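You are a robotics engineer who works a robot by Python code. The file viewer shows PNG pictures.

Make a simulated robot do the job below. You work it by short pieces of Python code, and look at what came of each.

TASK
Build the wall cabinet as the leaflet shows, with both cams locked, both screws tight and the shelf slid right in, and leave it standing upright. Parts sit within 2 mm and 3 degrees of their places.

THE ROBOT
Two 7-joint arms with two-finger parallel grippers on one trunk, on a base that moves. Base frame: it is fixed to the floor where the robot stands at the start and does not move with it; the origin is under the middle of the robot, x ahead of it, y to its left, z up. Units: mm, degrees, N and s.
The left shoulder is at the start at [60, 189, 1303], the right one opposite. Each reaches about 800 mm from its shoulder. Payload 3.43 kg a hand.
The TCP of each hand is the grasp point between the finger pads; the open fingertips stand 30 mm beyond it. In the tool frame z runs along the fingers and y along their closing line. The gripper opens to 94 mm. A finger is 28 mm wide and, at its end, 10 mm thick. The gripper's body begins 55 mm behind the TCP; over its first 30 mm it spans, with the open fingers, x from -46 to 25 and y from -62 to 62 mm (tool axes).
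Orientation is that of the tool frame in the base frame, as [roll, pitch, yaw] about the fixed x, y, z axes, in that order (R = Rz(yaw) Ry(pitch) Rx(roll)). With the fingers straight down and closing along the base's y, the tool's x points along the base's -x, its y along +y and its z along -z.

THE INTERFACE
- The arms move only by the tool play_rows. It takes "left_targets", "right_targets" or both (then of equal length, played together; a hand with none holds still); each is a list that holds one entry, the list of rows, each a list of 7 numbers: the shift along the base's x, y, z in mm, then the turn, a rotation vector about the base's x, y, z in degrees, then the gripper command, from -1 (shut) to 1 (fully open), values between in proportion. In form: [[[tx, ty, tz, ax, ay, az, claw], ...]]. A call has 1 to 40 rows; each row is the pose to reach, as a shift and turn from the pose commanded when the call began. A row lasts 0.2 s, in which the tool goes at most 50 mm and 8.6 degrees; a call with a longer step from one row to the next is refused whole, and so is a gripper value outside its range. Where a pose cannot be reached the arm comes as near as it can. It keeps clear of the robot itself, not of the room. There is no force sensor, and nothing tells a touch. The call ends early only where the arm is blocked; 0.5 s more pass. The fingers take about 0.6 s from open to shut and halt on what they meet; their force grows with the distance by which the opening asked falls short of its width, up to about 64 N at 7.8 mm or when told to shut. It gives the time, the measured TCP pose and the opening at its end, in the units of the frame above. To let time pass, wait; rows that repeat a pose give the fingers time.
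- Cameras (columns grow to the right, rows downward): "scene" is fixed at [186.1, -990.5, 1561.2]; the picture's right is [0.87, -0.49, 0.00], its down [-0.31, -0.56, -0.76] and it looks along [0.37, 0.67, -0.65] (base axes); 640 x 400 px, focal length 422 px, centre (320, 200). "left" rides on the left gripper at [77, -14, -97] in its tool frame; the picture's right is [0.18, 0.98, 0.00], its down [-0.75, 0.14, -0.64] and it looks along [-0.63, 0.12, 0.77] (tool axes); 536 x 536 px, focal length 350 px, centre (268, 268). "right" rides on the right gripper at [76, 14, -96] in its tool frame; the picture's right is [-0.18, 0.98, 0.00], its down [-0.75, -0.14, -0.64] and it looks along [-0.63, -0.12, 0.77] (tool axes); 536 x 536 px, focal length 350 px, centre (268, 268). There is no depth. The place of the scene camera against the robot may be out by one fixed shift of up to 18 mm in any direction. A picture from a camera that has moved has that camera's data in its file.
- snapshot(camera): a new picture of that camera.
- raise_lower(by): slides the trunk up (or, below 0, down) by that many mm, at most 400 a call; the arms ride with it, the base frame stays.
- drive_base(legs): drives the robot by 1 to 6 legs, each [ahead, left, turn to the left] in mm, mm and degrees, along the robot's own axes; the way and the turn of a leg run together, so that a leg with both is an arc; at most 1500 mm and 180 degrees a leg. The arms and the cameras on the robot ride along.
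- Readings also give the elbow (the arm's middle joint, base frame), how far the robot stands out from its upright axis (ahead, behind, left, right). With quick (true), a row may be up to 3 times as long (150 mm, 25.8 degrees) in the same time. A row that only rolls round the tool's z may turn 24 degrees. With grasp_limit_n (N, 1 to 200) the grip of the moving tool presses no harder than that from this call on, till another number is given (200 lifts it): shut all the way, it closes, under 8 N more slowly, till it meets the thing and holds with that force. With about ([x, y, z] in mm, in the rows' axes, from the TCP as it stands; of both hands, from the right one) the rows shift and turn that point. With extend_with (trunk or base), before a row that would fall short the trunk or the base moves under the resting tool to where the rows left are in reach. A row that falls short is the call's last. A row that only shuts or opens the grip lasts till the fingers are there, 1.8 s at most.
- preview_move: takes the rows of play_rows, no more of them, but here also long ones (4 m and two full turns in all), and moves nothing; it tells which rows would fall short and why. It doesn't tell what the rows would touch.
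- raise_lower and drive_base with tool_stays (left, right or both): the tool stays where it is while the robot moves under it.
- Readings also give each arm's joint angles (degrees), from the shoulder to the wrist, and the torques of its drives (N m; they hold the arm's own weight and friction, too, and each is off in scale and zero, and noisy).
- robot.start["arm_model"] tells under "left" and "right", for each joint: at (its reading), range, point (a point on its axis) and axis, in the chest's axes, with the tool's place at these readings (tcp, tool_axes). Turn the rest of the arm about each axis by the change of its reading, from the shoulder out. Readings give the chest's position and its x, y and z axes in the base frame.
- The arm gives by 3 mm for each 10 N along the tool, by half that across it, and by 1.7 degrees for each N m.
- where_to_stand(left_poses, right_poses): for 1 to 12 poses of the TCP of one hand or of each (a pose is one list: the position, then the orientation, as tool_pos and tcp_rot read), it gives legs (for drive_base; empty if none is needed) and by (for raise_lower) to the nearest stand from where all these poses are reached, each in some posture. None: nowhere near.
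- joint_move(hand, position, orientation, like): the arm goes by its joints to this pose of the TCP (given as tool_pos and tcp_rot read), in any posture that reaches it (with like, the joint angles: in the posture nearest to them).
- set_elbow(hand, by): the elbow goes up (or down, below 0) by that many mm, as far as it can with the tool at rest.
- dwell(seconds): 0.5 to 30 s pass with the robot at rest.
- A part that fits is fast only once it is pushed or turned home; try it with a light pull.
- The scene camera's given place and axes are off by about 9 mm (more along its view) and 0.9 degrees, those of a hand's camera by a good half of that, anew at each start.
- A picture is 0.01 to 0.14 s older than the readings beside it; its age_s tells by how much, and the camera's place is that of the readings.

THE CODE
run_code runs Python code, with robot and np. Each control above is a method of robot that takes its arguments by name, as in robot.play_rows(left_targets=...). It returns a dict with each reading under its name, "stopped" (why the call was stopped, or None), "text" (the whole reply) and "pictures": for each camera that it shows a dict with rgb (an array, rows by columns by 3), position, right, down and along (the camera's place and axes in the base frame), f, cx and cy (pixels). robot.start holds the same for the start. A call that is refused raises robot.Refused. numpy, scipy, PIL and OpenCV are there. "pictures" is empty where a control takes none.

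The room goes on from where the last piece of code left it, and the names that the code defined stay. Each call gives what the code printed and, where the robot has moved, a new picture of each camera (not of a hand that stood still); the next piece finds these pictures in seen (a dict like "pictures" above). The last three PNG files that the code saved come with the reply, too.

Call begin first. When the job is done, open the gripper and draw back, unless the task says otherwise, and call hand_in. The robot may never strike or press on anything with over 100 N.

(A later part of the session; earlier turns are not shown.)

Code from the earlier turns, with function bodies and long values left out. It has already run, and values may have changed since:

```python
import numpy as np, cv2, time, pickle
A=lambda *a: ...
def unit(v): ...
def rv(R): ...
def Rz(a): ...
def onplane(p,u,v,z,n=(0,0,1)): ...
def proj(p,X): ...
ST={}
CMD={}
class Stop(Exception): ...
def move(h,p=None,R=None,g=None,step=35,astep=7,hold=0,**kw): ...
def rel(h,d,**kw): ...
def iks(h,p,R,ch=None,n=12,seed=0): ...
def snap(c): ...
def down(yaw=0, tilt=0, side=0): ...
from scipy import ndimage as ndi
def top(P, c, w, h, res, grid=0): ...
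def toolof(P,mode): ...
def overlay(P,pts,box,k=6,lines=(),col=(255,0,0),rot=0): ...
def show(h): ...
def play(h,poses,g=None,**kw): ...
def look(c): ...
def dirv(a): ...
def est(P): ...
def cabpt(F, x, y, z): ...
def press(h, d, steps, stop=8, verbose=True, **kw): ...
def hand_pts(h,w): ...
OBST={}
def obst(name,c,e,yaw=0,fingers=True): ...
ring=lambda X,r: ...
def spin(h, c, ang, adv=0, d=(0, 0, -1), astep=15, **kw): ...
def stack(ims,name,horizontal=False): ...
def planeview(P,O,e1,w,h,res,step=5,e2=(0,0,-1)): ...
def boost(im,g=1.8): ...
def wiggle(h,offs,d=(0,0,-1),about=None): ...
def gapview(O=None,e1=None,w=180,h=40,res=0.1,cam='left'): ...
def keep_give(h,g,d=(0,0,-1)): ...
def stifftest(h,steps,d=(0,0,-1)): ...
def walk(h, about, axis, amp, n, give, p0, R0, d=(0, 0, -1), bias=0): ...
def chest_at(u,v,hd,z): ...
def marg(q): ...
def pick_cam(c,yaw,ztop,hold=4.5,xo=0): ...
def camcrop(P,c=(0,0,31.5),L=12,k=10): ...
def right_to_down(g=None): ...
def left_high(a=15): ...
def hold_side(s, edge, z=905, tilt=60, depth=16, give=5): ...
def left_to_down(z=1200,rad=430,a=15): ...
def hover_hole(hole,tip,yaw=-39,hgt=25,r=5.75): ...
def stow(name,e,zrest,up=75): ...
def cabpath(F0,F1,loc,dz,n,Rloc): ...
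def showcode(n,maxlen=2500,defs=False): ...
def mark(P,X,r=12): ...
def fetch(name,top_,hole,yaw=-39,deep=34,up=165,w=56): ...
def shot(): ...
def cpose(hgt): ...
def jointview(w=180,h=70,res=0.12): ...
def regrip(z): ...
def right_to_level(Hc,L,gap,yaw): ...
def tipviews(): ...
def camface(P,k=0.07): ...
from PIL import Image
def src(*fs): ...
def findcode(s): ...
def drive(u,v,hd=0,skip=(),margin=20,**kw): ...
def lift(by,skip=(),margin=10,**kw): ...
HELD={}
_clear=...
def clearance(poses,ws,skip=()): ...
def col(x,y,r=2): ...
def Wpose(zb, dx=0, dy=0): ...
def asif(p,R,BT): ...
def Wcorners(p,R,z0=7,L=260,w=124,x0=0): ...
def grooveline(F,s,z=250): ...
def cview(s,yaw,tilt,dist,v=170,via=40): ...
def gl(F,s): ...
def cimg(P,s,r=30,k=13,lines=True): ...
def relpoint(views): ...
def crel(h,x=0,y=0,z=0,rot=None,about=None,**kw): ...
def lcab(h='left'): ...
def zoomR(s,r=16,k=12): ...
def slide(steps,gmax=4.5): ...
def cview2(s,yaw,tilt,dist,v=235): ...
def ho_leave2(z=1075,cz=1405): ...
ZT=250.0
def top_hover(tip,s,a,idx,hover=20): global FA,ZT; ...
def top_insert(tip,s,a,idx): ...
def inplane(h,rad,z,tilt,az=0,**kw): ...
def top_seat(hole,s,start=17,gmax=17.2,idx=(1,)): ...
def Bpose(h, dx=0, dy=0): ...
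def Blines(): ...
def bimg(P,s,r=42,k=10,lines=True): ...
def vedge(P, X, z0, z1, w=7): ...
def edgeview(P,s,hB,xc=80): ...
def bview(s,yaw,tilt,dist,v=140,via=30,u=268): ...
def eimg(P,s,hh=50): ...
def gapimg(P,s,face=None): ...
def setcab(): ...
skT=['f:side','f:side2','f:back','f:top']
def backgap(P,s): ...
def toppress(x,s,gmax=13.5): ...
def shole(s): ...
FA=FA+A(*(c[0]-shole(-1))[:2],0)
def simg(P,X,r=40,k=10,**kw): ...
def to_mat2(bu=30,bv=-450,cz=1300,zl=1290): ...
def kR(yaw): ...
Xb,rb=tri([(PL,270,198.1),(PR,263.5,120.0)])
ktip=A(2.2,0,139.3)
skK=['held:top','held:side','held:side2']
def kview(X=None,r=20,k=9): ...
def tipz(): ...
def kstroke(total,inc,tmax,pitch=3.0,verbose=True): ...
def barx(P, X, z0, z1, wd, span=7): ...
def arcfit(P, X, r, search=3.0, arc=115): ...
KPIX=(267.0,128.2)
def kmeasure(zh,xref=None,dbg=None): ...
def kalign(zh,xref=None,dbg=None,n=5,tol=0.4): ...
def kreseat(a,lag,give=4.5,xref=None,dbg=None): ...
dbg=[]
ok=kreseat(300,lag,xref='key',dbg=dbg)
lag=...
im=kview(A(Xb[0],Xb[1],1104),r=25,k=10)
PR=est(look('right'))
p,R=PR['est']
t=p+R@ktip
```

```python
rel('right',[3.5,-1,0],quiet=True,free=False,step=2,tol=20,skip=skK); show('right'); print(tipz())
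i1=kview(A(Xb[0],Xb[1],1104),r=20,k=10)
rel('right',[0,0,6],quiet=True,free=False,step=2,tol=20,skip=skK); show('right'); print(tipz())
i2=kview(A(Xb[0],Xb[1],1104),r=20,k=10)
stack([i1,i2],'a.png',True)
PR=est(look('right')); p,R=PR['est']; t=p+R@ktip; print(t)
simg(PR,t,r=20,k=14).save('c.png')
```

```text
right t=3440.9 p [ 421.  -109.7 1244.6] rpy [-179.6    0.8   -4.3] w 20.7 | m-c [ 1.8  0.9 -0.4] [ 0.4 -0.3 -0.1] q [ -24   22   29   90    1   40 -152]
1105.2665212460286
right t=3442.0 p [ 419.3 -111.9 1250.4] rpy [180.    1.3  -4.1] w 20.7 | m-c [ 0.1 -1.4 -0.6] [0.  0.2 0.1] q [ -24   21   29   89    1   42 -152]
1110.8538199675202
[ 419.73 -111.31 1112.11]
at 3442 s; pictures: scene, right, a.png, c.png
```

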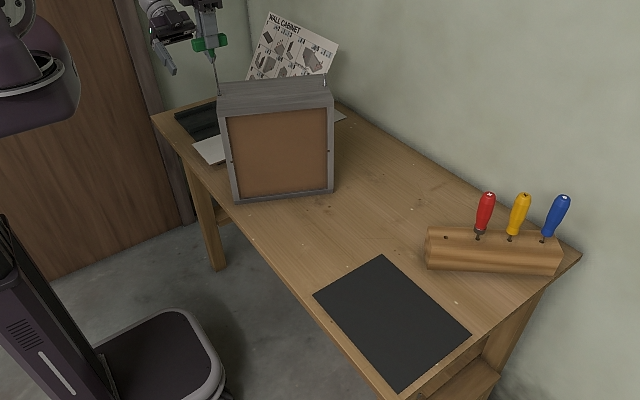

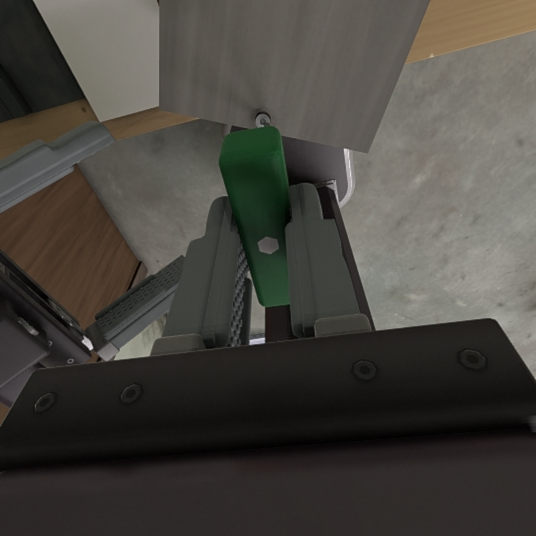

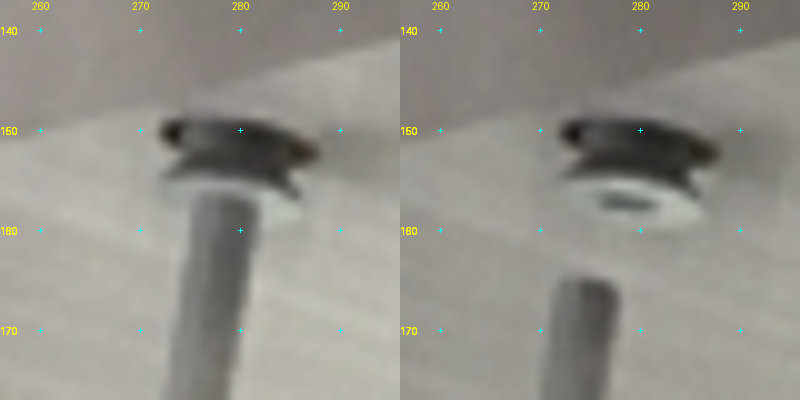

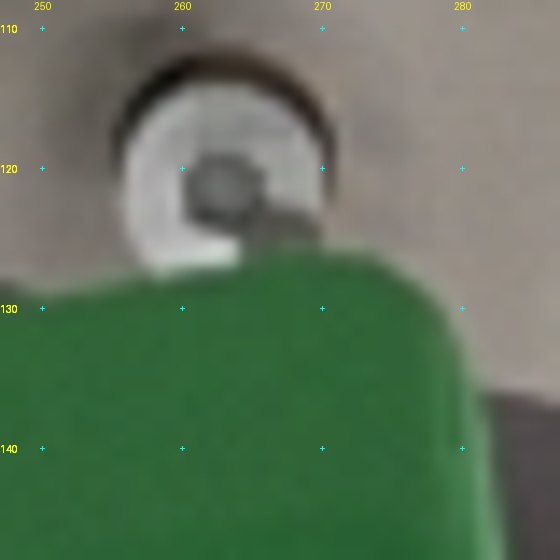

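```python
PR=est(look('right')); p,R=PR['est']
def tip_from_pix(PR,pix):
    p,R=PR['est']; t=p+R@ktip; X=onplane(PR,*pix,t[2]); return R.T@(X-p)
o=tip_from_pix(PR,KPIX); n_=tip_from_pix(PR,(267,125.9)); print(o,n_,ktip)
KPIX=(267,125.9); ktip=ktip+A(n_[0]-o[0],n_[1]-o[1],0); print(ktip)
rel('right',[0,0,-3],quiet=True,free=False,step=2,tol=20,skip=skK)
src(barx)
PL=est(look('left'))
X=A(Xb[0],Xb[1],1105)
print(barx(PL,X,-3.5,-1.5,7.0), barx(PL,X,-0.6,0.2,10.0), barx(PL,X,5,11,4.2))
dbg=[]; print(kmeasure(1105,barx(PL,X,-0.6,0.2,10.0)[0],dbg)); stack(dbg,'b.png',True)
kview(X,r=20,k=12).save('a.png')
```

```text
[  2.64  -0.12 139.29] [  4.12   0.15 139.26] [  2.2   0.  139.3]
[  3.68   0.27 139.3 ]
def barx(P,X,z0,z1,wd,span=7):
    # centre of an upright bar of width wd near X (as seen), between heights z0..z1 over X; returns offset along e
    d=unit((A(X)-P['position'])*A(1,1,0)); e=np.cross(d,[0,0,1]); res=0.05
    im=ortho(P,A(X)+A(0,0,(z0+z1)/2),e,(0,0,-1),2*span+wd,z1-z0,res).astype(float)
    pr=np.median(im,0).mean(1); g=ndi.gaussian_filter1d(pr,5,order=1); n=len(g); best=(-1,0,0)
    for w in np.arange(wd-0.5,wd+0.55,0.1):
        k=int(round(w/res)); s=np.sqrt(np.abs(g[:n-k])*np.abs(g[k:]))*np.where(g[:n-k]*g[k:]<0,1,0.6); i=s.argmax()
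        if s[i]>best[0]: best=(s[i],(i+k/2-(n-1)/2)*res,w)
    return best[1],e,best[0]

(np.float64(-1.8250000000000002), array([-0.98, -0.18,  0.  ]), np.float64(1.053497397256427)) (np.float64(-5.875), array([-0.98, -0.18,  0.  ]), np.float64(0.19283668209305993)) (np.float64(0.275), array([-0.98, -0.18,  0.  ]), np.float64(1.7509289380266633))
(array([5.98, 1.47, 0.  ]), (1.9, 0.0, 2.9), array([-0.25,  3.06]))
at 3443 s; pictures: scene, right, b.png, a.png
```

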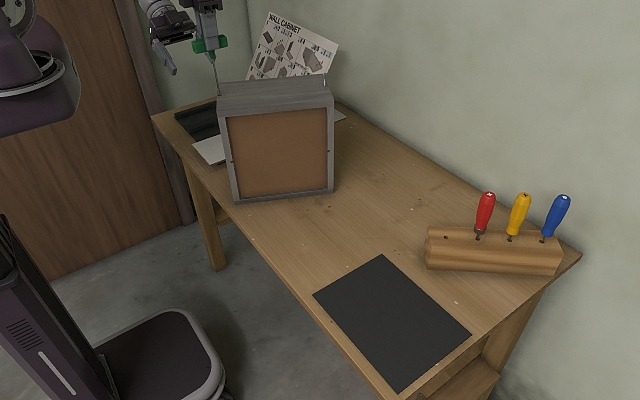

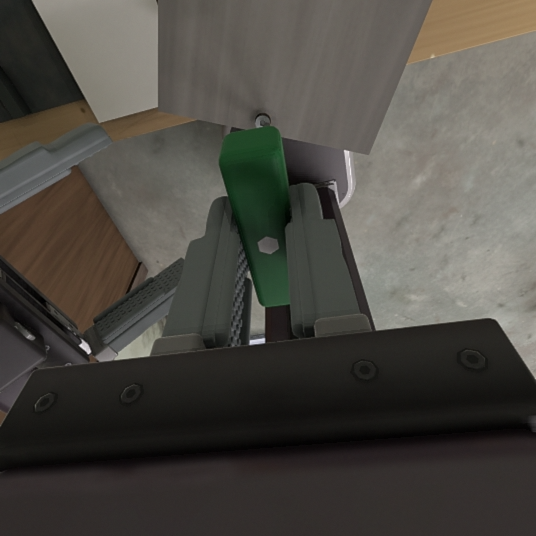

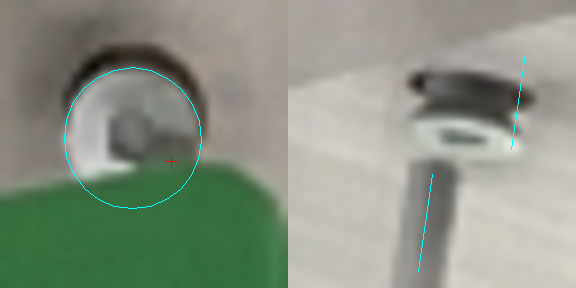

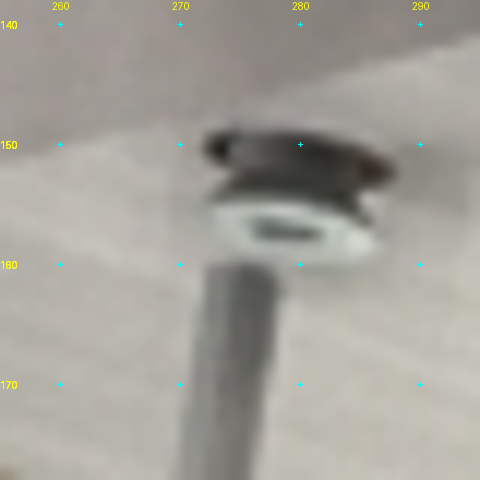

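```python
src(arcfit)
def kmeasure2(zh,xref=None,dbg=None):
    PL=est(look('left')); PR=est(look('right')); p,R=PR['est']; t=p+R@ktip; X=A(Xb[0],Xb[1],zh); hz=max(tipz()-zh,0)
    xk,e1,s1=barx(PL,X,hz+2.0,hz+8,4.2)
    xs,_,s2=barx(PL,X,-3.5,-1.5,7.0) if xref is None else (xref,0,0)
    tt=onplane(PR,*KPIX,t[2]); c,s3,e2=arcfit(PR,A(tt[0],tt[1],t[2]-hz),5.0,search=4,arc=100)
    M=np.stack([e1[:2],e2[:2]]); d=np.linalg.solve(M,A(xs-xk,(c-tt)@e2))
    if dbg is not None:
        dbg.append(simg(PR,(c+tt)/2,r=16,k=9,lines=ring(c,5.0),pts=[tt],grid=False)); dbg.append(simg(PL,X,r=16,k=9,lines=[[X+e1*xk+A(0,0,z) for z in (2,10)],[X+e1*xs+A(0,0,z) for z in (-9,-1)]],grid=False))
    return A(d[0],d[1],0),(round(float(s1),1),round(float(s2),1),round(float(s3),1)),(c-tt)[:2],e1,e2
dbg=[]; print(kmeasure2(1105,None,dbg), tipz()); stack(dbg,'b.png',True)
```

```text
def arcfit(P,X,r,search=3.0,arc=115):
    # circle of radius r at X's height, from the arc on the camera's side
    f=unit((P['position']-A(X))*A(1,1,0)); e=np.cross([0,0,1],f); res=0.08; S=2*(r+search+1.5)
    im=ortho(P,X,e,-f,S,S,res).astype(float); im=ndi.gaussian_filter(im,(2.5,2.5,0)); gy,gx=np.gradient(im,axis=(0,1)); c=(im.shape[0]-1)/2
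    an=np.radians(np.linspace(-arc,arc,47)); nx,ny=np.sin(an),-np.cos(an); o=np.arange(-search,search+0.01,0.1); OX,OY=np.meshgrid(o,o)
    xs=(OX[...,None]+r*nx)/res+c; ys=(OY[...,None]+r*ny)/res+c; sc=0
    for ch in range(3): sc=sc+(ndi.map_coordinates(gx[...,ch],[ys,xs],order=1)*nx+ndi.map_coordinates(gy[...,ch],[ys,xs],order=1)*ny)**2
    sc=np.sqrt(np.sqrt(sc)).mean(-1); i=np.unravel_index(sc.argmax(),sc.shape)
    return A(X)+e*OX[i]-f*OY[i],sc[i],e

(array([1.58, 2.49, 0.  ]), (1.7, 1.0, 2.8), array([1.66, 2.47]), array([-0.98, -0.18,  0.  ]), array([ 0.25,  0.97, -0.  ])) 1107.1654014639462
at 3443 s; pictures: b.png
```

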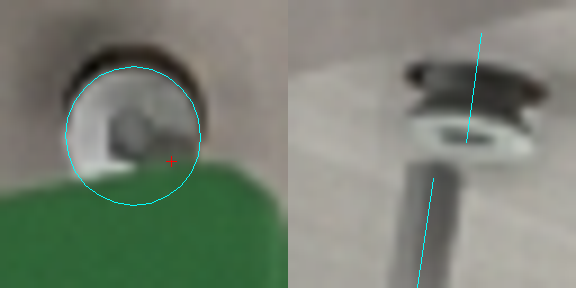

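```python
def kalign2(zh,xref=None,dbg=None,n=6,tol=0.4):
    for i in range(n):
        dd=[]; d,sc,raw,_,_=kmeasure2(zh,xref,dd); print('    err',d[:2].round(2),sc,raw.round(1),'tipz %.1f'%tipz())
        if np.linalg.norm(d)<tol: break
        if np.linalg.norm(d)>6: raise Stop('odd measure')
        rel('right',d*0.85,quiet=True,free=False,step=2,tol=20,skip=skK)
    if dbg is not None: dbg+=dd
    return d
def kdrop(zh,give=4.5):
    cc=CMD['right'][0]+CMD['right'][1]@ktip
    move('right',CMD['right'][0]+A(0,0,zh-5.5-cc[2]),quiet=True,free=False,step=2,tol=20,skip=skK); z=tipz(); n=0; cc=CMD['right'][0]+CMD['right'][1]@ktip; zs=[round(z-zh,1)]
    while z>zh-2.7 and n<3:
        d=(6,-12,6)[n]; spin('right',cc,d,astep=4,skip=skK); z=tipz(); n+=1; zs.append(round(z-zh,1))
    print('  drop',zs,'q7',ST['right_joint angles'][6]); return z<=zh-2.7
dbg=[]; rel('right',[0,0,0.7],quiet=True,free=False,step=2,tol=20,skip=skK)
kalign2(1105,None,dbg); ok=kdrop(1105)
dbg.append(kview(A(Xb[0],Xb[1],1105),r=16,k=9)); stack(dbg,'b.png',True); show('right')
```

```text
err [0.45 2.26] (1.7, 0.9, 3.1) [1.8 1.9] tipz 1107.4
    err [2.87 0.41] (2.1, 1.2, 3.0) [1.4 0.8] tipz 1108.1
    err [-1.25 -0.41] (1.7, 0.8, 3.1) [-1.3 -0.4] tipz 1108.9
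    err [-0.51  0.03] (1.9, 1.0, 3.1) [-0.6  0.1] tipz 1108.3
    err [-0.27 -0.45] (1.8, 1.0, 3.3) [-0.2 -0.5] tipz 1108.6
    err [ 0.48 -0.12] (1.6, 1.0, 3.1) [ 0.5 -0.1] tipz 1108.6
  drop [np.float64(-2.3), np.float64(-2.1), np.float64(-1.7), np.float64(-1.9)] q7 -152.9
right t=3450.6 p [ 421.6 -109.6 1242.6] rpy [180.    1.4  -3.9] w 20.7 | m-c [ 0.9 -0.6  3.8] [0.  0.3 0.3] q [ -24   23   29   88    1   41 -153]
at 3451 s; pictures: scene, right, b.png
```

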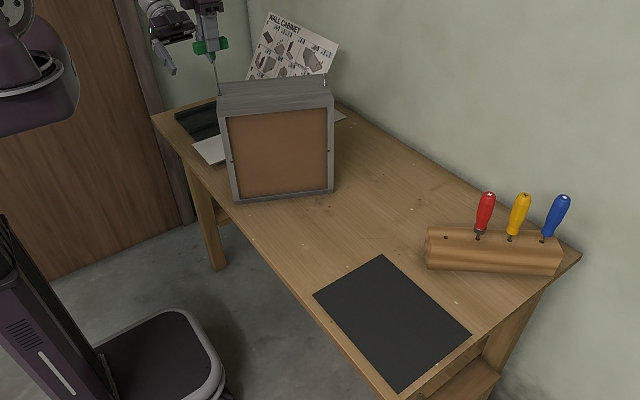

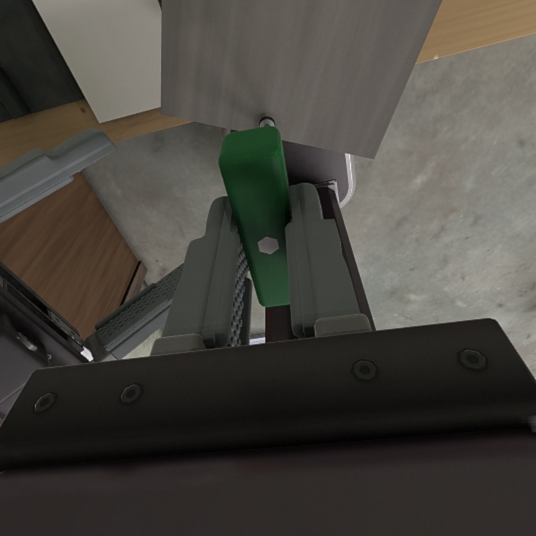

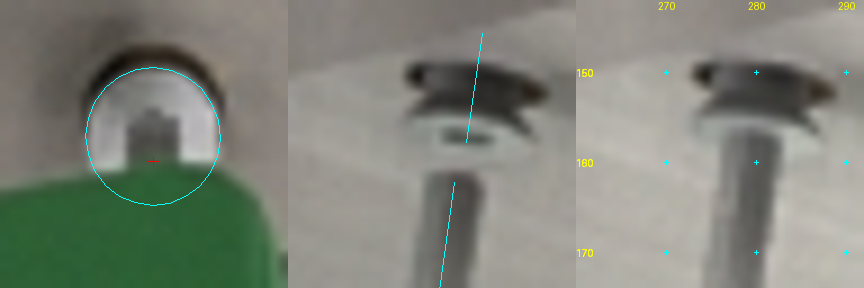

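```python
cc=CMD['right'][0]+CMD['right'][1]@ktip
for i in range(9):
    spin('right',cc,7.5,astep=4,skip=skK); print(i,'z %.1f'%tipz(),'t7',ST['right_joint torques'][6],'q7',ST['right_joint angles'][6])
kview(A(Xb[0],Xb[1],1105),r=16,k=12).save('a.png'); show('right')
```

```text
0 z 1103.1 t7 0.44 q7 -146.2
1 z 1102.8 t7 0.49 q7 -138.7
2 z 1102.9 t7 0.48 q7 -131.7
3 z 1102.8 t7 0.59 q7 -124.2
4 z 1103.2 t7 0.55 q7 -116.6
5 z 1103.1 t7 0.56 q7 -108.9
6 z 1103.0 t7 0.44 q7 -101.6
7 z 1103.5 t7 0.33 q7 -93.8
8 z 1102.8 t7 0.47 q7 -85.9
right t=3457.8 p [ 422.8 -108.5 1241.9] rpy [-179.7    0.7  -70.7] w 20.7 | m-c [ 1.2 -0.2  3.1] [-0.2 -0.4  1. ] q [-24  22  29  89   1  39 -86]
at 3458 s; pictures: scene, right, a.png
```

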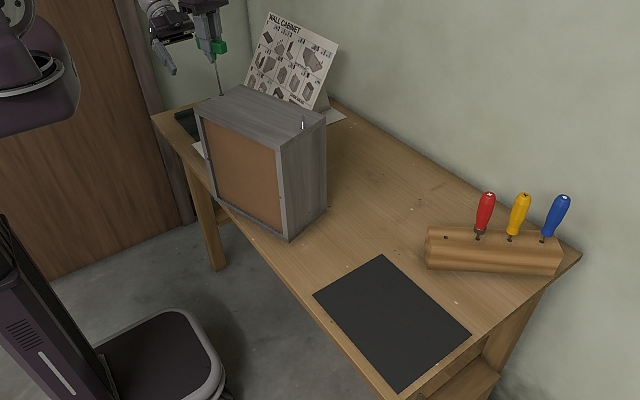

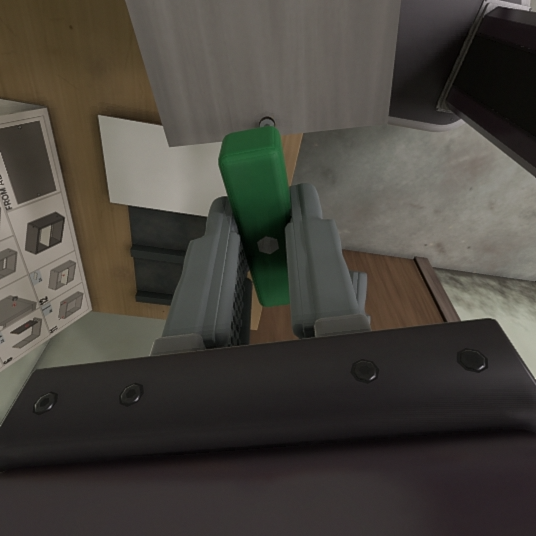

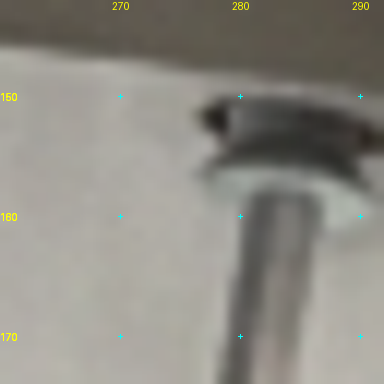

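```python
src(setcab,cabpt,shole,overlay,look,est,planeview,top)
print(FA,ZT)
PS=look('scene'); PL=est(look('left')); PR=est(look('right'))
Image.fromarray(PS['rgb'][60:280,150:400]).resize((1250,1100),Image.LANCZOS).save('a.png')
Image.fromarray(PL['rgb']).save('b.png')
```

```text
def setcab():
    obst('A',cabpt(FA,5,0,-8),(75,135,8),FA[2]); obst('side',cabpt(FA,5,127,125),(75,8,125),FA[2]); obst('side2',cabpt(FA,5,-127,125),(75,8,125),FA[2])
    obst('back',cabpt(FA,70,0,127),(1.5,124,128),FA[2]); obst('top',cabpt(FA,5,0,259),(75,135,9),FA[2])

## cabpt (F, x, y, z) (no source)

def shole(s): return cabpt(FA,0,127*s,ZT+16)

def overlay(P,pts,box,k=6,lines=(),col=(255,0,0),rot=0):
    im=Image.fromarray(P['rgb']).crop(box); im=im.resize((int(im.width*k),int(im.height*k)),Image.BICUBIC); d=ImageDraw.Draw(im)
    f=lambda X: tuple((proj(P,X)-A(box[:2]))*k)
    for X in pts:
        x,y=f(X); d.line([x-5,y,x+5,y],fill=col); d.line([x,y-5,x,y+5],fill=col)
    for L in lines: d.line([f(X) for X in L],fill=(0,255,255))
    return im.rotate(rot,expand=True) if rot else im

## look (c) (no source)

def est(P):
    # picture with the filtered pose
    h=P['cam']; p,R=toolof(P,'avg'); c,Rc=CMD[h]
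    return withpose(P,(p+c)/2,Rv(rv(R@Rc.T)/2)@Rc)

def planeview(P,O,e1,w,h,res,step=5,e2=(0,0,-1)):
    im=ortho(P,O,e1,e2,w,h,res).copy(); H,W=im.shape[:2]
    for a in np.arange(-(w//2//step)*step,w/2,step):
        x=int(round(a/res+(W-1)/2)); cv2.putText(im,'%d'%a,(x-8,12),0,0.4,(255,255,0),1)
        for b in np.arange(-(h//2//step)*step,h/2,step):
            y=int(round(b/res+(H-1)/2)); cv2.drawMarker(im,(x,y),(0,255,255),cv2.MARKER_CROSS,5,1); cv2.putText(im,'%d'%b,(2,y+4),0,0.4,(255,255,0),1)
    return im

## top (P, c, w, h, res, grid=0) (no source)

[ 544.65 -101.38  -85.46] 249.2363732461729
at 3458 s; pictures: a.png, b.png
```

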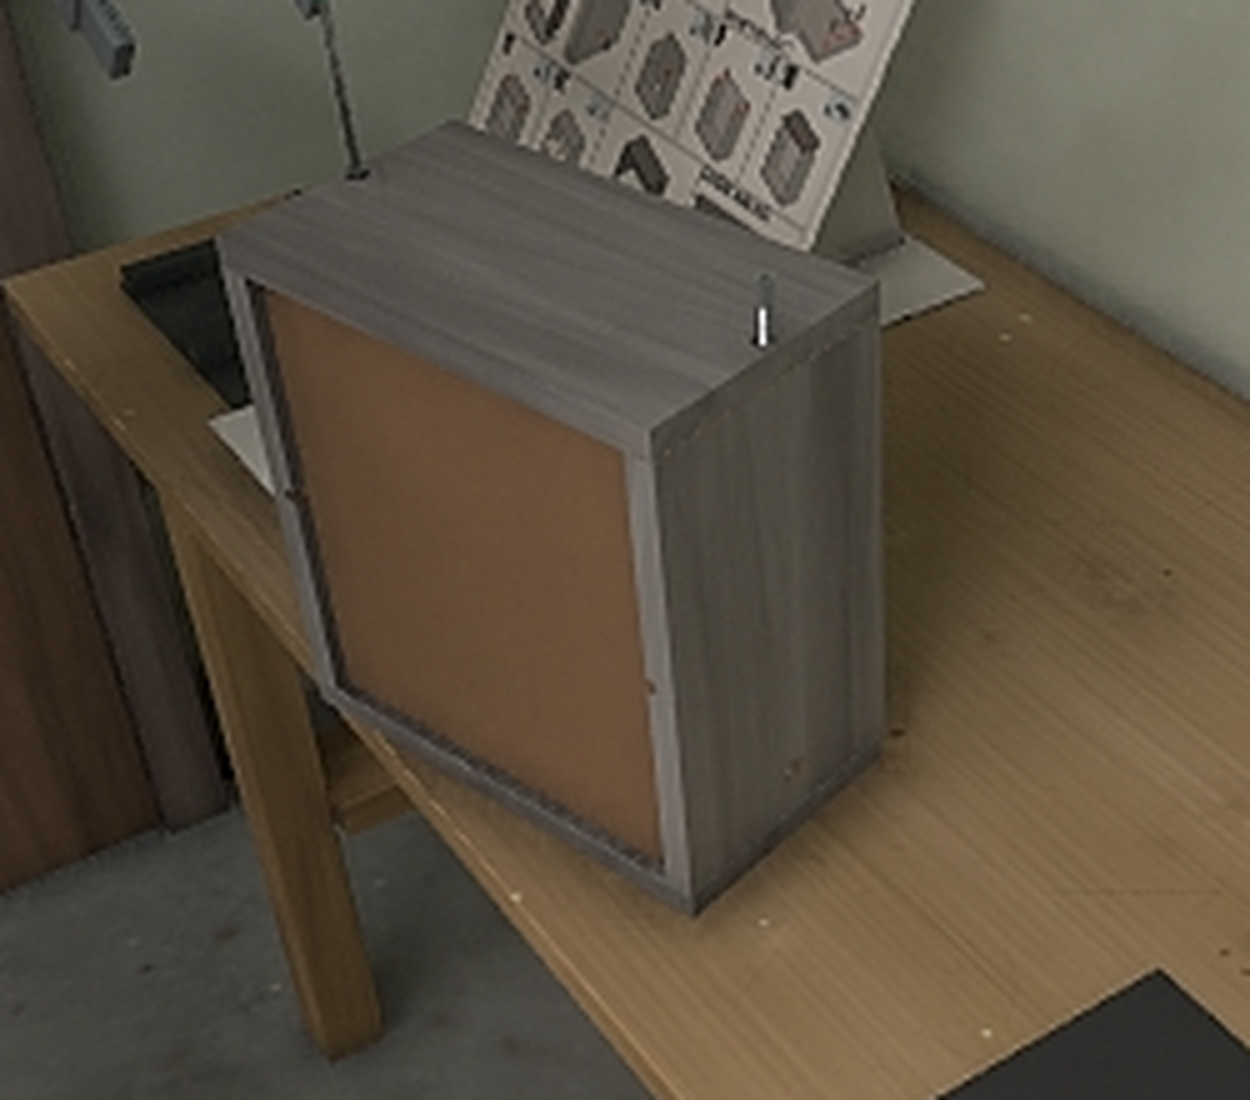

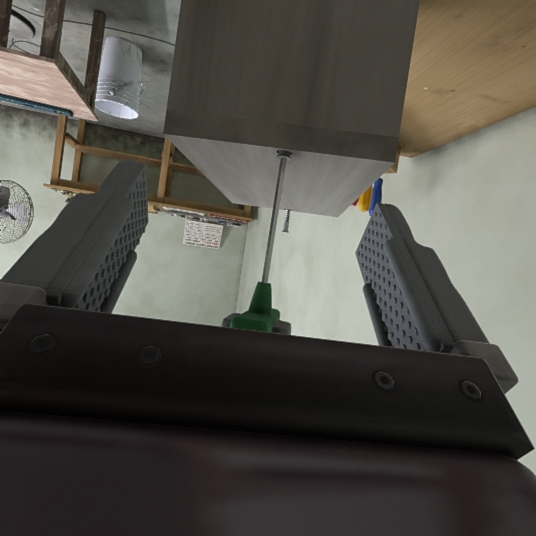

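```python
def cabcorners(F,z): return [cabpt(F,x,y,z) for x,y in ((-70,-135),(-70,135),(80,135),(80,-135),(-70,-135))]
n0=onplane(PS,150+357/5-0.4,60+176/5-0.4,1101); f0=onplane(PS,150+762/5-0.4,60+343/5-0.4,1101); print(n0,f0,np.degrees(np.arctan2(*(f0-n0)[1::-1])),np.linalg.norm(f0-n0))
for c in ((217,240),(455,122),(880,280),(650,430)): print(onplane(PS,150+c[0]/5-0.4,60+c[1]/5-0.4,1101))
cc=CMD['right'][0]+CMD['right'][1]@ktip
for i in range(4):
    spin('right',cc,-7.5,astep=4,skip=skK); print(i,'z %.1f'%tipz(),'t7',ST['right_joint torques'][6],'q7',ST['right_joint angles'][6])
show('right')
```

```text
[ 421.79 -111.17 1101.  ] [ 491.08 -353.62 1101.  ] -74.05121142276323 252.15881307834746
[ 341.81 -132.07 1101.  ]
[ 487.77  -85.88 1101.  ]
[ 563.64 -339.7  1101.  ]
[ 417.21 -382.9  1101.  ]
0 z 1102.5 t7 -0.25 q7 -92.4
1 z 1102.1 t7 -0.56 q7 -99.8
2 z 1101.9 t7 -0.59 q7 -107.2
3 z 1102.1 t7 -0.47 q7 -114.6
right t=3460.9 p [ 421.6 -109.5 1241.5] rpy [180.    0.9 -42.7] w 20.7 | m-c [ 0.5 -1.1  2.7] [-0.1 -0.1 -1. ] q [ -24   22   29   89    1   40 -115]
at 3461 s; pictures: scene, right
```

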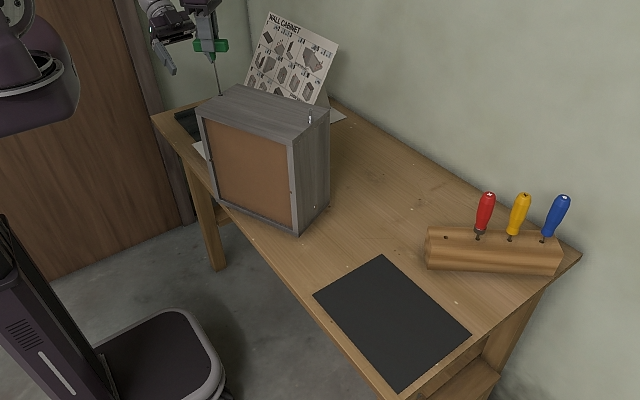

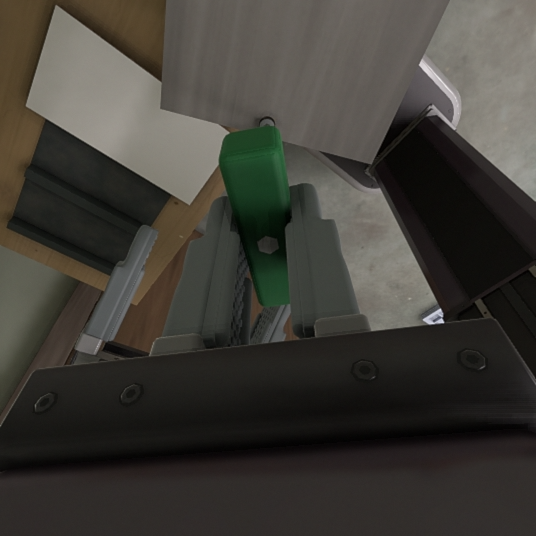

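```python
def cabang(PS=None,X=None,rng=(-90,20)):
    # angle of the long axis, from the back panel's brown area in the scene picture
    PS=look('scene') if PS is None else PS; im=PS['rgb'].astype(float); best=[]
    X=A(421.5,-111) if X is None else X
    g=ndi.gaussian_filter(im,(0.7,0.7,0)); gy,gx=np.gradient(g,axis=(0,1))
    for a in np.arange(rng[0],rng[1],0.5):
        F=A(X[0]+127*np.cos(np.radians(a)),X[1]+127*np.sin(np.radians(a)),a-90); s=0
        segs=[((80,135,265),(-70,135,265)),((80,135,265),(80,135,-16)),((80,135,-16),(80,-135,-16)),((-70,135,265),(-70,-135,265)),((-70,135,265),(-70,135,-16))]
        for p,q in segs:
            P0,P1=proj(PS,cabpt(F,*p)),proj(PS,cabpt(F,*q)); t=np.linspace(.1,.9,25)[:,None]; Q=P0+(P1-P0)*t; n=unit(A(-(P1-P0)[1],(P1-P0)[0]))
            s+=np.sqrt(np.sqrt(sum((ndi.map_coordinates(gx[...,c],[Q[:,1],Q[:,0]],order=1)*n[0]+ndi.map_coordinates(gy[...,c],[Q[:,1],Q[:,0]],order=1)*n[1])**2 for c in range(3)))).mean()
        best.append((s,a))
    return max(best)[1]
print(cabang())
cc=CMD['right'][0]+CMD['right'][1]@ktip
for i in range(4):
    spin('right',cc,-8,astep=2,skip=skK); print(i,'z %.1f'%tipz(),'t7',ST['right_joint torques'][6],'q7',ST['right_joint angles'][6],'cab',cabang())
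show('right')
```

```text
-67.5
0 z 1102.1 t7 -0.62 q7 -122.7 cab -67.5
1 z 1103.2 t7 -0.56 q7 -129.7 cab -67.5
2 z 1103.0 t7 -0.56 q7 -137.6 cab -67.5
3 z 1103.3 t7 -0.55 q7 -145.7 cab -67.5
right t=3465.2 p [ 421.1 -111.2 1241.7] rpy [-179.8    0.8  -11.1] w 20.7 | m-c [ 0.4 -2.2  2.9] [ 0.2 -0.3 -1.4] q [ -24   22   29   89    1   40 -146]
at 3465 s; pictures: scene, right
```

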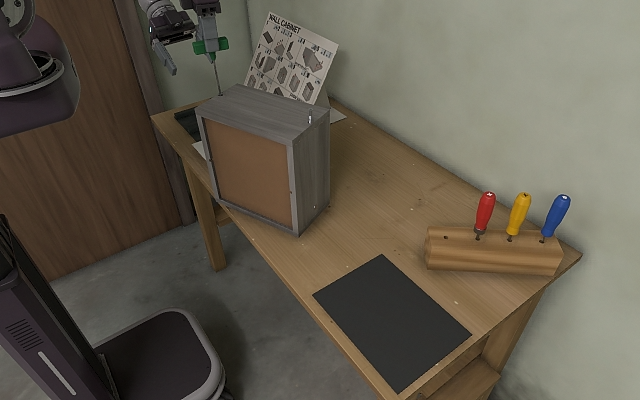

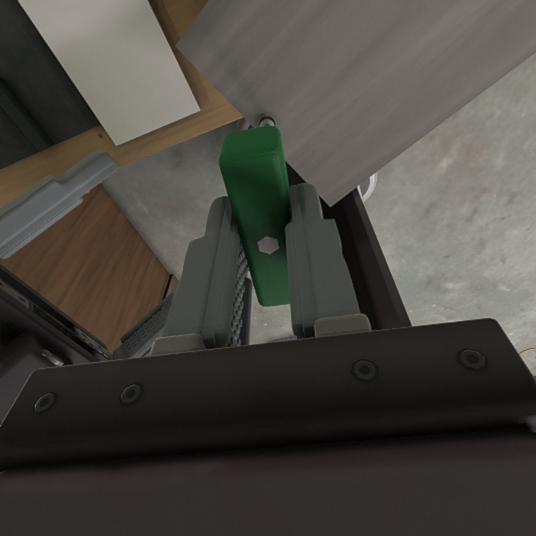

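```python
rel('right',[0,0,-1.5],quiet=True,free=False,step=2,tol=20,skip=skK)
cc=CMD['right'][0]+CMD['right'][1]@ktip; a0=cabang(rng=(-85,-55))
for i in range(14):
    spin('right',cc,8,adv=0.067,astep=4,skip=skK); ca=cabang(rng=(-85,-55)); m,Rm=toolof(snap('right'),'avg')
    print(i,'z %.1f'%tipz(),'t7',ST['right_joint torques'][6],'q7',ST['right_joint angles'][6],'lag %.1f'%rv(Rm@CMD['right'][1].T)[2],'cab',ca)
    if abs(ca-a0)>2: break
show('right')
PL=est(look('left')); simg(PL,A(Xb[0],Xb[1],1104),r=18,k=14).save('a.png')
```

```text
0 z 1103.1 t7 0.09 q7 -139.6 lag 0.6 cab -67.5
1 z 1102.5 t7 0.54 q7 -132.5 lag 1.4 cab -67.5
2 z 1102.7 t7 0.54 q7 -123.9 lag 1.3 cab -67.5
3 z 1102.7 t7 0.49 q7 -116.0 lag 1.2 cab -67.5
4 z 1102.6 t7 0.47 q7 -109.1 lag 1.4 cab -67.5
5 z 1101.8 t7 0.53 q7 -100.7 lag 1.2 cab -67.5
6 z 1102.0 t7 0.62 q7 -93.7 lag 1.6 cab -67.5
7 z 1102.1 t7 0.93 q7 -85.7 lag 2.1 cab -68.5
8 z 1102.4 t7 0.38 q7 -76.7 lag 1.2 cab -73.0
right t=3472.5 p [ 422.9 -109.5 1241.2] rpy [-179.6    1.   -80.5] w 20.7 | m-c [ 1.  -1.2  4.5] [ 0.  -0.4  1.2] q [-24  22  29  90   1  38 -77]
at 3472 s; pictures: scene, right, a.png
```

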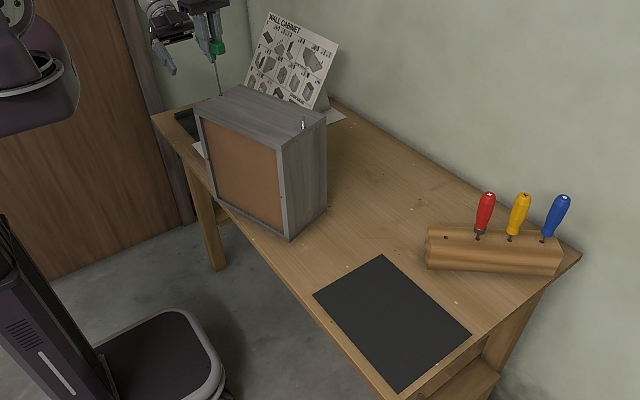

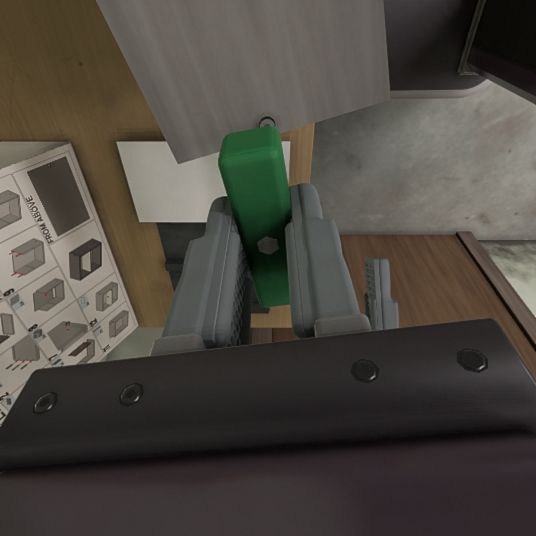

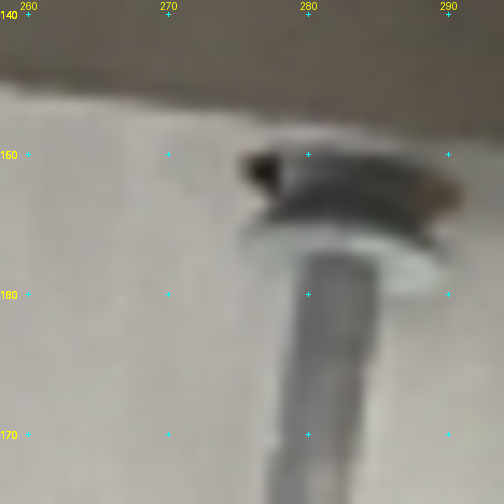

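```python
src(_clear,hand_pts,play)
def setFA(X,a):
    global FA
    FA=A(X[0]+127*np.cos(np.radians(a)),X[1]+127*np.sin(np.radians(a)),a-90); setcab()
    obst('scr2',shole(1)+A(0,0,16),(5,5,16),0)
FA0=FA.copy(); setFA(A(421.8,-111.2),-73.5); print(FA,shole(-1),shole(1))
print(list(OBST), HELD, skK, skT)
for tilt in (52,60):
    Rp=down(-73.5,tilt); tipc=shole(-1)+dirv(-73.5)*22
    p=tipc-Rp[:,2]*30+A(0,0,8*np.sin(np.radians(tilt)))
    print(tilt,p.round(1),[np.round(q) for q in iks('left',p,Rp)][:3])
    cc=CMD['right'][0]+CMD['right'][1]@ktip
    for a in range(0,360,45):
        Q=Rz(a); pr=(cc+Q@(CMD['right'][0]-cc),Q@CMD['right'][1])
        print('  ',a,clearance({'left':(p,Rp),'right':pr},{'left':94,'right':21},skip=list(skK)+['f:top','f:side','f:side2']))
```

```text
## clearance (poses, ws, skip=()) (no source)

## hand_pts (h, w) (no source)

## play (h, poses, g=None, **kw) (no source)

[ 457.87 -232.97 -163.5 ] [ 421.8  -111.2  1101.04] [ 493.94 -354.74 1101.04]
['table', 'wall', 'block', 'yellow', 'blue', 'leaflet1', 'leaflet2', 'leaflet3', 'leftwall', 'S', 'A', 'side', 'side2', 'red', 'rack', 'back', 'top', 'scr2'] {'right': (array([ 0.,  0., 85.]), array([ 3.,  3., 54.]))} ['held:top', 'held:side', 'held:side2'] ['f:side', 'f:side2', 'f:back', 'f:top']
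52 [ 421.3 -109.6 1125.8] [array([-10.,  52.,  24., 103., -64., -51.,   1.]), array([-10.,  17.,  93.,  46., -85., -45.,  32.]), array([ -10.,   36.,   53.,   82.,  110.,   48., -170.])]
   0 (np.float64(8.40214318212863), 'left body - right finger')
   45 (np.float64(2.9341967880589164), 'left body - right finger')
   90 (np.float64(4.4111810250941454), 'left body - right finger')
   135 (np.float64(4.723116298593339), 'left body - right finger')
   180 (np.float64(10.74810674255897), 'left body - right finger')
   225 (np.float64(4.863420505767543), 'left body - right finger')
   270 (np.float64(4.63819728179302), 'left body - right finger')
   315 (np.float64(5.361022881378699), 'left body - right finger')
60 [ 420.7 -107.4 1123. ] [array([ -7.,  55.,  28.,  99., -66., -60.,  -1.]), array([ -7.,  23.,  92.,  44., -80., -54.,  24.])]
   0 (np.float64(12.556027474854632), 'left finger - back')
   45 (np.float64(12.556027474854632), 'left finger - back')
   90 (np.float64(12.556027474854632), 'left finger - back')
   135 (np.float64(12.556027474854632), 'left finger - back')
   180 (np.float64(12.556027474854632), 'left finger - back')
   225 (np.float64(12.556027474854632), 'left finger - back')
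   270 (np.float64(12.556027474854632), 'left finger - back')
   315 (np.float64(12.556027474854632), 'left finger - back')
at 3472 s; pictures: none, as the robot has not moved
```

```python
Rp=down(-73.5,62); tipc=shole(-1)+dirv(-73.5)*24+dirv(-163.5)*4
pP=tipc-Rp[:,2]*30+A(0,0,9)
skP=list(skK)+['f:top','f:side','f:side2','f:back']
move('left',pP+A(0,0,18)-dirv(-73.5)*60,Rp,skip=skP,step=20)
move('left',pP+A(0,0,12),Rp,skip=skP,step=12,free=False)
show('left');show('right')
PL=est(look('left')); simg(PL,A(Xb[0],Xb[1],1104),r=60,k=7).save('a.png')
```

```text
left t=3473.5 p [ 399.1  -51.2 1141.6] rpy [179.9  62.1 106.2] w 93.8 | m-c [-1.1  1.2 -0.5] [-0.1 -0.1 -0.2] q [  4  38  52  90 -78 -62   1]
left t=3475.1 p [ 416.3 -110.3 1134.6] rpy [179.6  62.2 106.1] w 93.8 | m-c [-1.  -0.3 -1.5] [-0.1 -0.2 -0. ] q [ -7  41  50  85 -69 -61   4]
left t=3475.1 p [ 416.3 -110.3 1134.6] rpy [179.6  62.2 106.1] w 93.8 | m-c [-1.  -0.3 -1.5] [-0.1 -0.2 -0. ] q [ -7  41  50  85 -69 -61   4]
right t=3475.1 p [ 422.9 -109.5 1241.2] rpy [-179.6    1.   -80.5] w 20.7 | m-c [ 1.  -1.2  4.5] [ 0.  -0.4  1.2] q [-24  22  29  90   2  38 -77]
at 3475 s; pictures: scene, left, a.png
```

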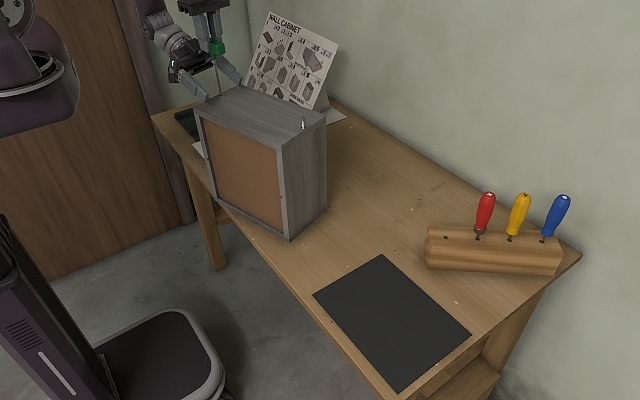

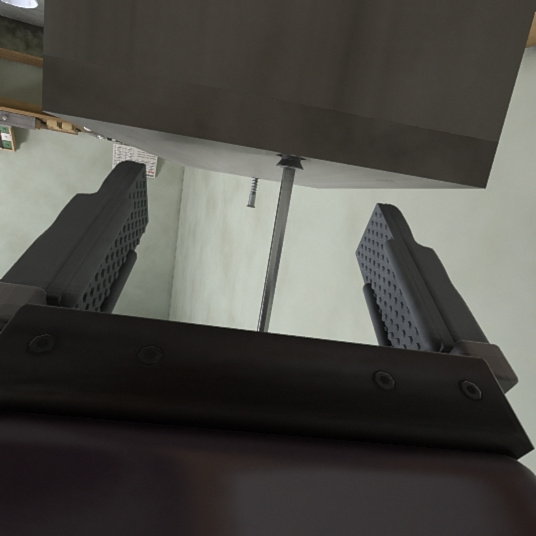

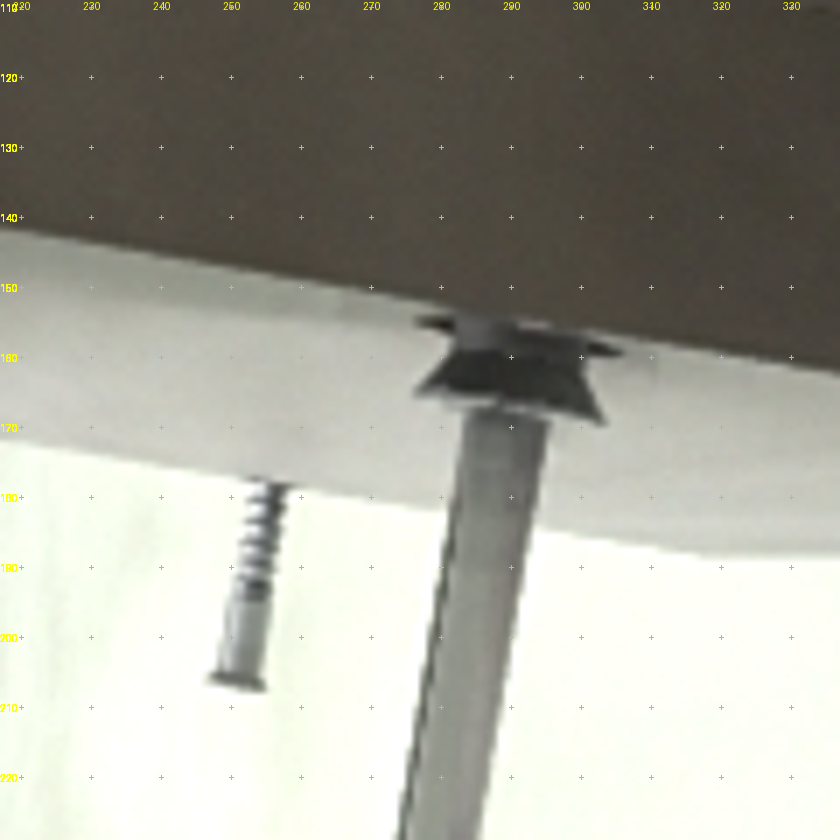

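```python
log=press('left',(0,0,-1),[6,9,12,14,16,18,20,22],stop=3.5,skip=skP)
show('left');show('right')
```

```text
cmd 6.0 real 5.6 give 0.4 lat [-0.1 -1.   0. ] F [-1.  2. -0.]
  cmd 9.0 real 8.1 give 0.9 lat [-0.3 -1.1  0. ] F [-0.  2. -1.]
  cmd 12.0 real 9.2 give 2.8 lat [ 0.3 -0.7  0. ] F [-1.  3. -5.]
  cmd 14.0 real 8.8 give 5.2 lat [ 0.5 -0.3  0. ] F [ -0.   3. -11.]
left t=3477.4 p [ 416.4 -109.9 1127.4] rpy [-180.    62.6  106.4] w 93.8 | m-c [-0.9  0.   5.3] [-0.6 -0.2 -0.1] q [ -7  43  50  84 -69 -61   4]
right t=3477.4 p [ 422.9 -109.5 1241.2] rpy [-179.6    1.   -80.5] w 20.7 | m-c [ 1.  -1.2  4.5] [ 0.  -0.4  1.2] q [-24  22  29  90   1  38 -76]
at 3478 s; pictures: scene, left
```

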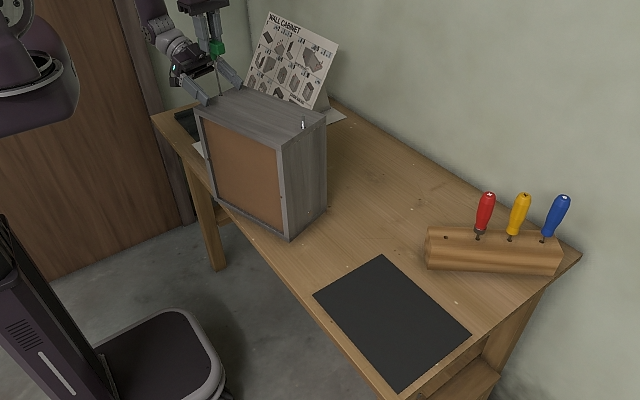

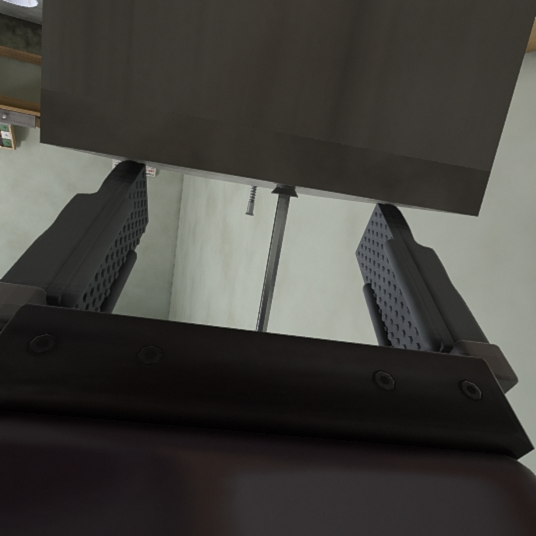

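```python
log=press('left',(0,0,-1),[4,9],stop=12,skip=skP); show('left')
def ksteps(n,inc,tmax,rng=(-95,-55),astep=4,amax=3):
    cc=CMD['right'][0]+CMD['right'][1]@ktip; a0=cabang(rng=rng,X=PIV); out=[]
    for i in range(n):
        spin('right',cc,inc,adv=3*inc/360,astep=astep,skip=skP); ca=cabang(rng=rng,X=PIV); m,Rm=toolof(snap('right'),'avg'); t=ST['right_joint torques'][6]; lag=rv(Rm@CMD['right'][1].T)[2]
        print(i,'z %.1f'%(m+Rm@ktip)[2],'t7',t,'q7',ST['right_joint angles'][6],'lag %.1f'%lag,'cab',ca,'w',ST['right_grip_width']); out.append((t,lag))
        if abs(ca-a0)>amax or t>tmax or ST['right_joint angles'][6]>148: break
    return out
PIV=A(421.5,-111)
out=ksteps(8,5,1.7)
PL=est(look('left')); simg(PL,A(Xb[0],Xb[1],1104),r=40,k=9).save('a.png')
```

```text
cmd 4.0 real -2.1 give 6.1 lat [0.1 0.1 0. ] F [  0.   0. -11.]
  cmd 9.0 real -0.5 give 9.5 lat [1.  0.6 0. ] F [  1.   0. -24.]
left t=3478.8 p [ 417.4 -109.2 1124.6] rpy [179.9  64.1 106.4] w 93.8 | m-c [ 0.1  0.7 11.5] [-2.  -0.6 -0. ] q [ -6  44  50  82 -69 -63   4]
0 z 1102.1 t7 0.9 q7 -71.4 lag 2.2 cab -73.0 w 20.7
1 z 1102.2 t7 0.84 q7 -66.5 lag 2.0 cab -73.0 w 20.7
2 z 1102.5 t7 0.83 q7 -61.9 lag 2.2 cab -73.0 w 20.7
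3 z 1101.7 t7 0.88 q7 -57.1 lag 2.1 cab -73.0 w 20.7
4 z 1101.1 t7 0.93 q7 -52.2 lag 2.2 cab -73.0 w 20.7
5 z 1101.8 t7 0.8 q7 -47.1 lag 2.4 cab -73.0 w 20.7
6 z 1102.4 t7 0.88 q7 -41.7 lag 1.8 cab -73.0 w 20.7
7 z 1102.6 t7 0.79 q7 -36.6 lag 2.3 cab -73.0 w 20.7
at 3485 s; pictures: scene, right, a.png
```

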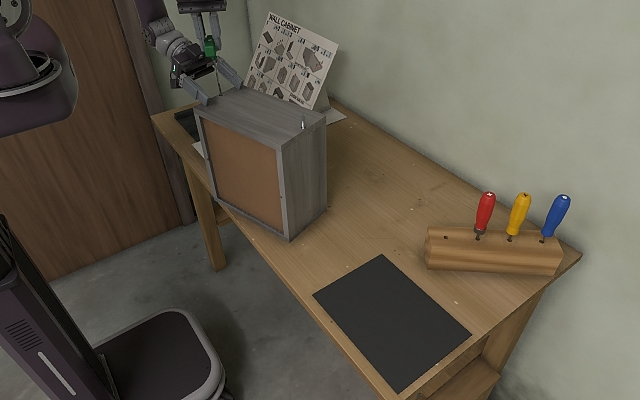

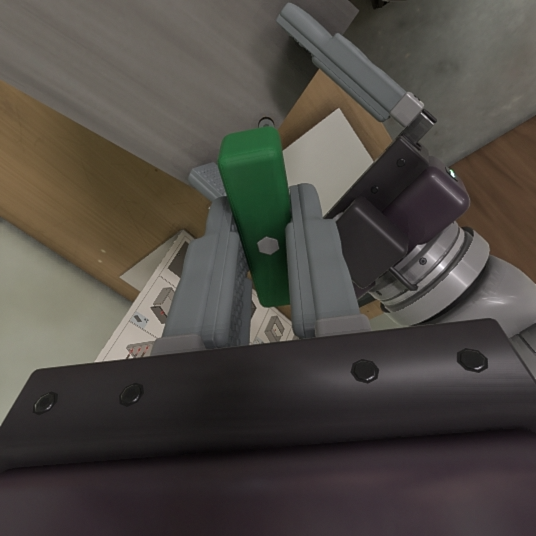

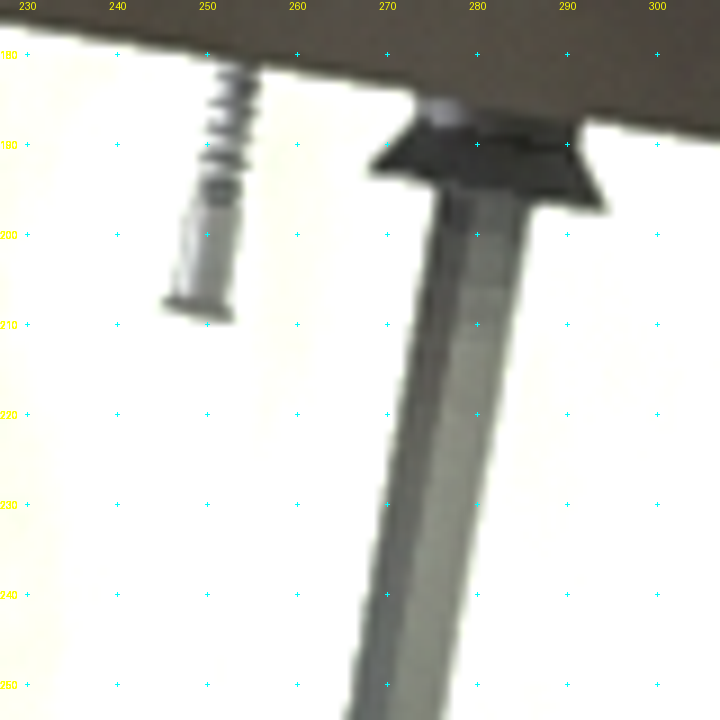

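```python
out=ksteps(9,20.5,1.3,astep=7)
PL=est(look('left')); simg(PL,A(Xb[0],Xb[1],1104),r=25,k=12).save('a.png'); show('right')
```

```text
0 z 1101.3 t7 0.91 q7 -15.4 lag 2.0 cab -73.0 w 20.7
1 z 1101.1 t7 0.9 q7 5.0 lag 2.2 cab -73.0 w 20.7
2 z 1100.5 t7 0.95 q7 26.2 lag 2.5 cab -73.0 w 20.7
3 z 1100.7 t7 0.83 q7 47.9 lag 1.9 cab -73.0 w 20.7
4 z 1101.3 t7 0.76 q7 68.9 lag 2.3 cab -73.0 w 20.7
5 z 1100.2 t7 0.92 q7 89.8 lag 2.3 cab -73.0 w 20.7
6 z 1100.3 t7 0.82 q7 110.3 lag 1.9 cab -73.0 w 20.7
7 z 1099.3 t7 0.51 q7 130.4 lag 2.1 cab -73.0 w 20.7
8 z 1099.5 t7 0.91 q7 149.8 lag 2.4 cab -73.0 w 20.7
right t=3494.0 p [ 420.9 -110.5 1238.7] rpy [179.    0.7  56.2] w 20.7 | m-c [-0.  -0.3  3.8] [-0.3 -1.   2.4] q [-25  23  30  89  -2  39 150]
at 3494 s; pictures: scene, right, a.png
```

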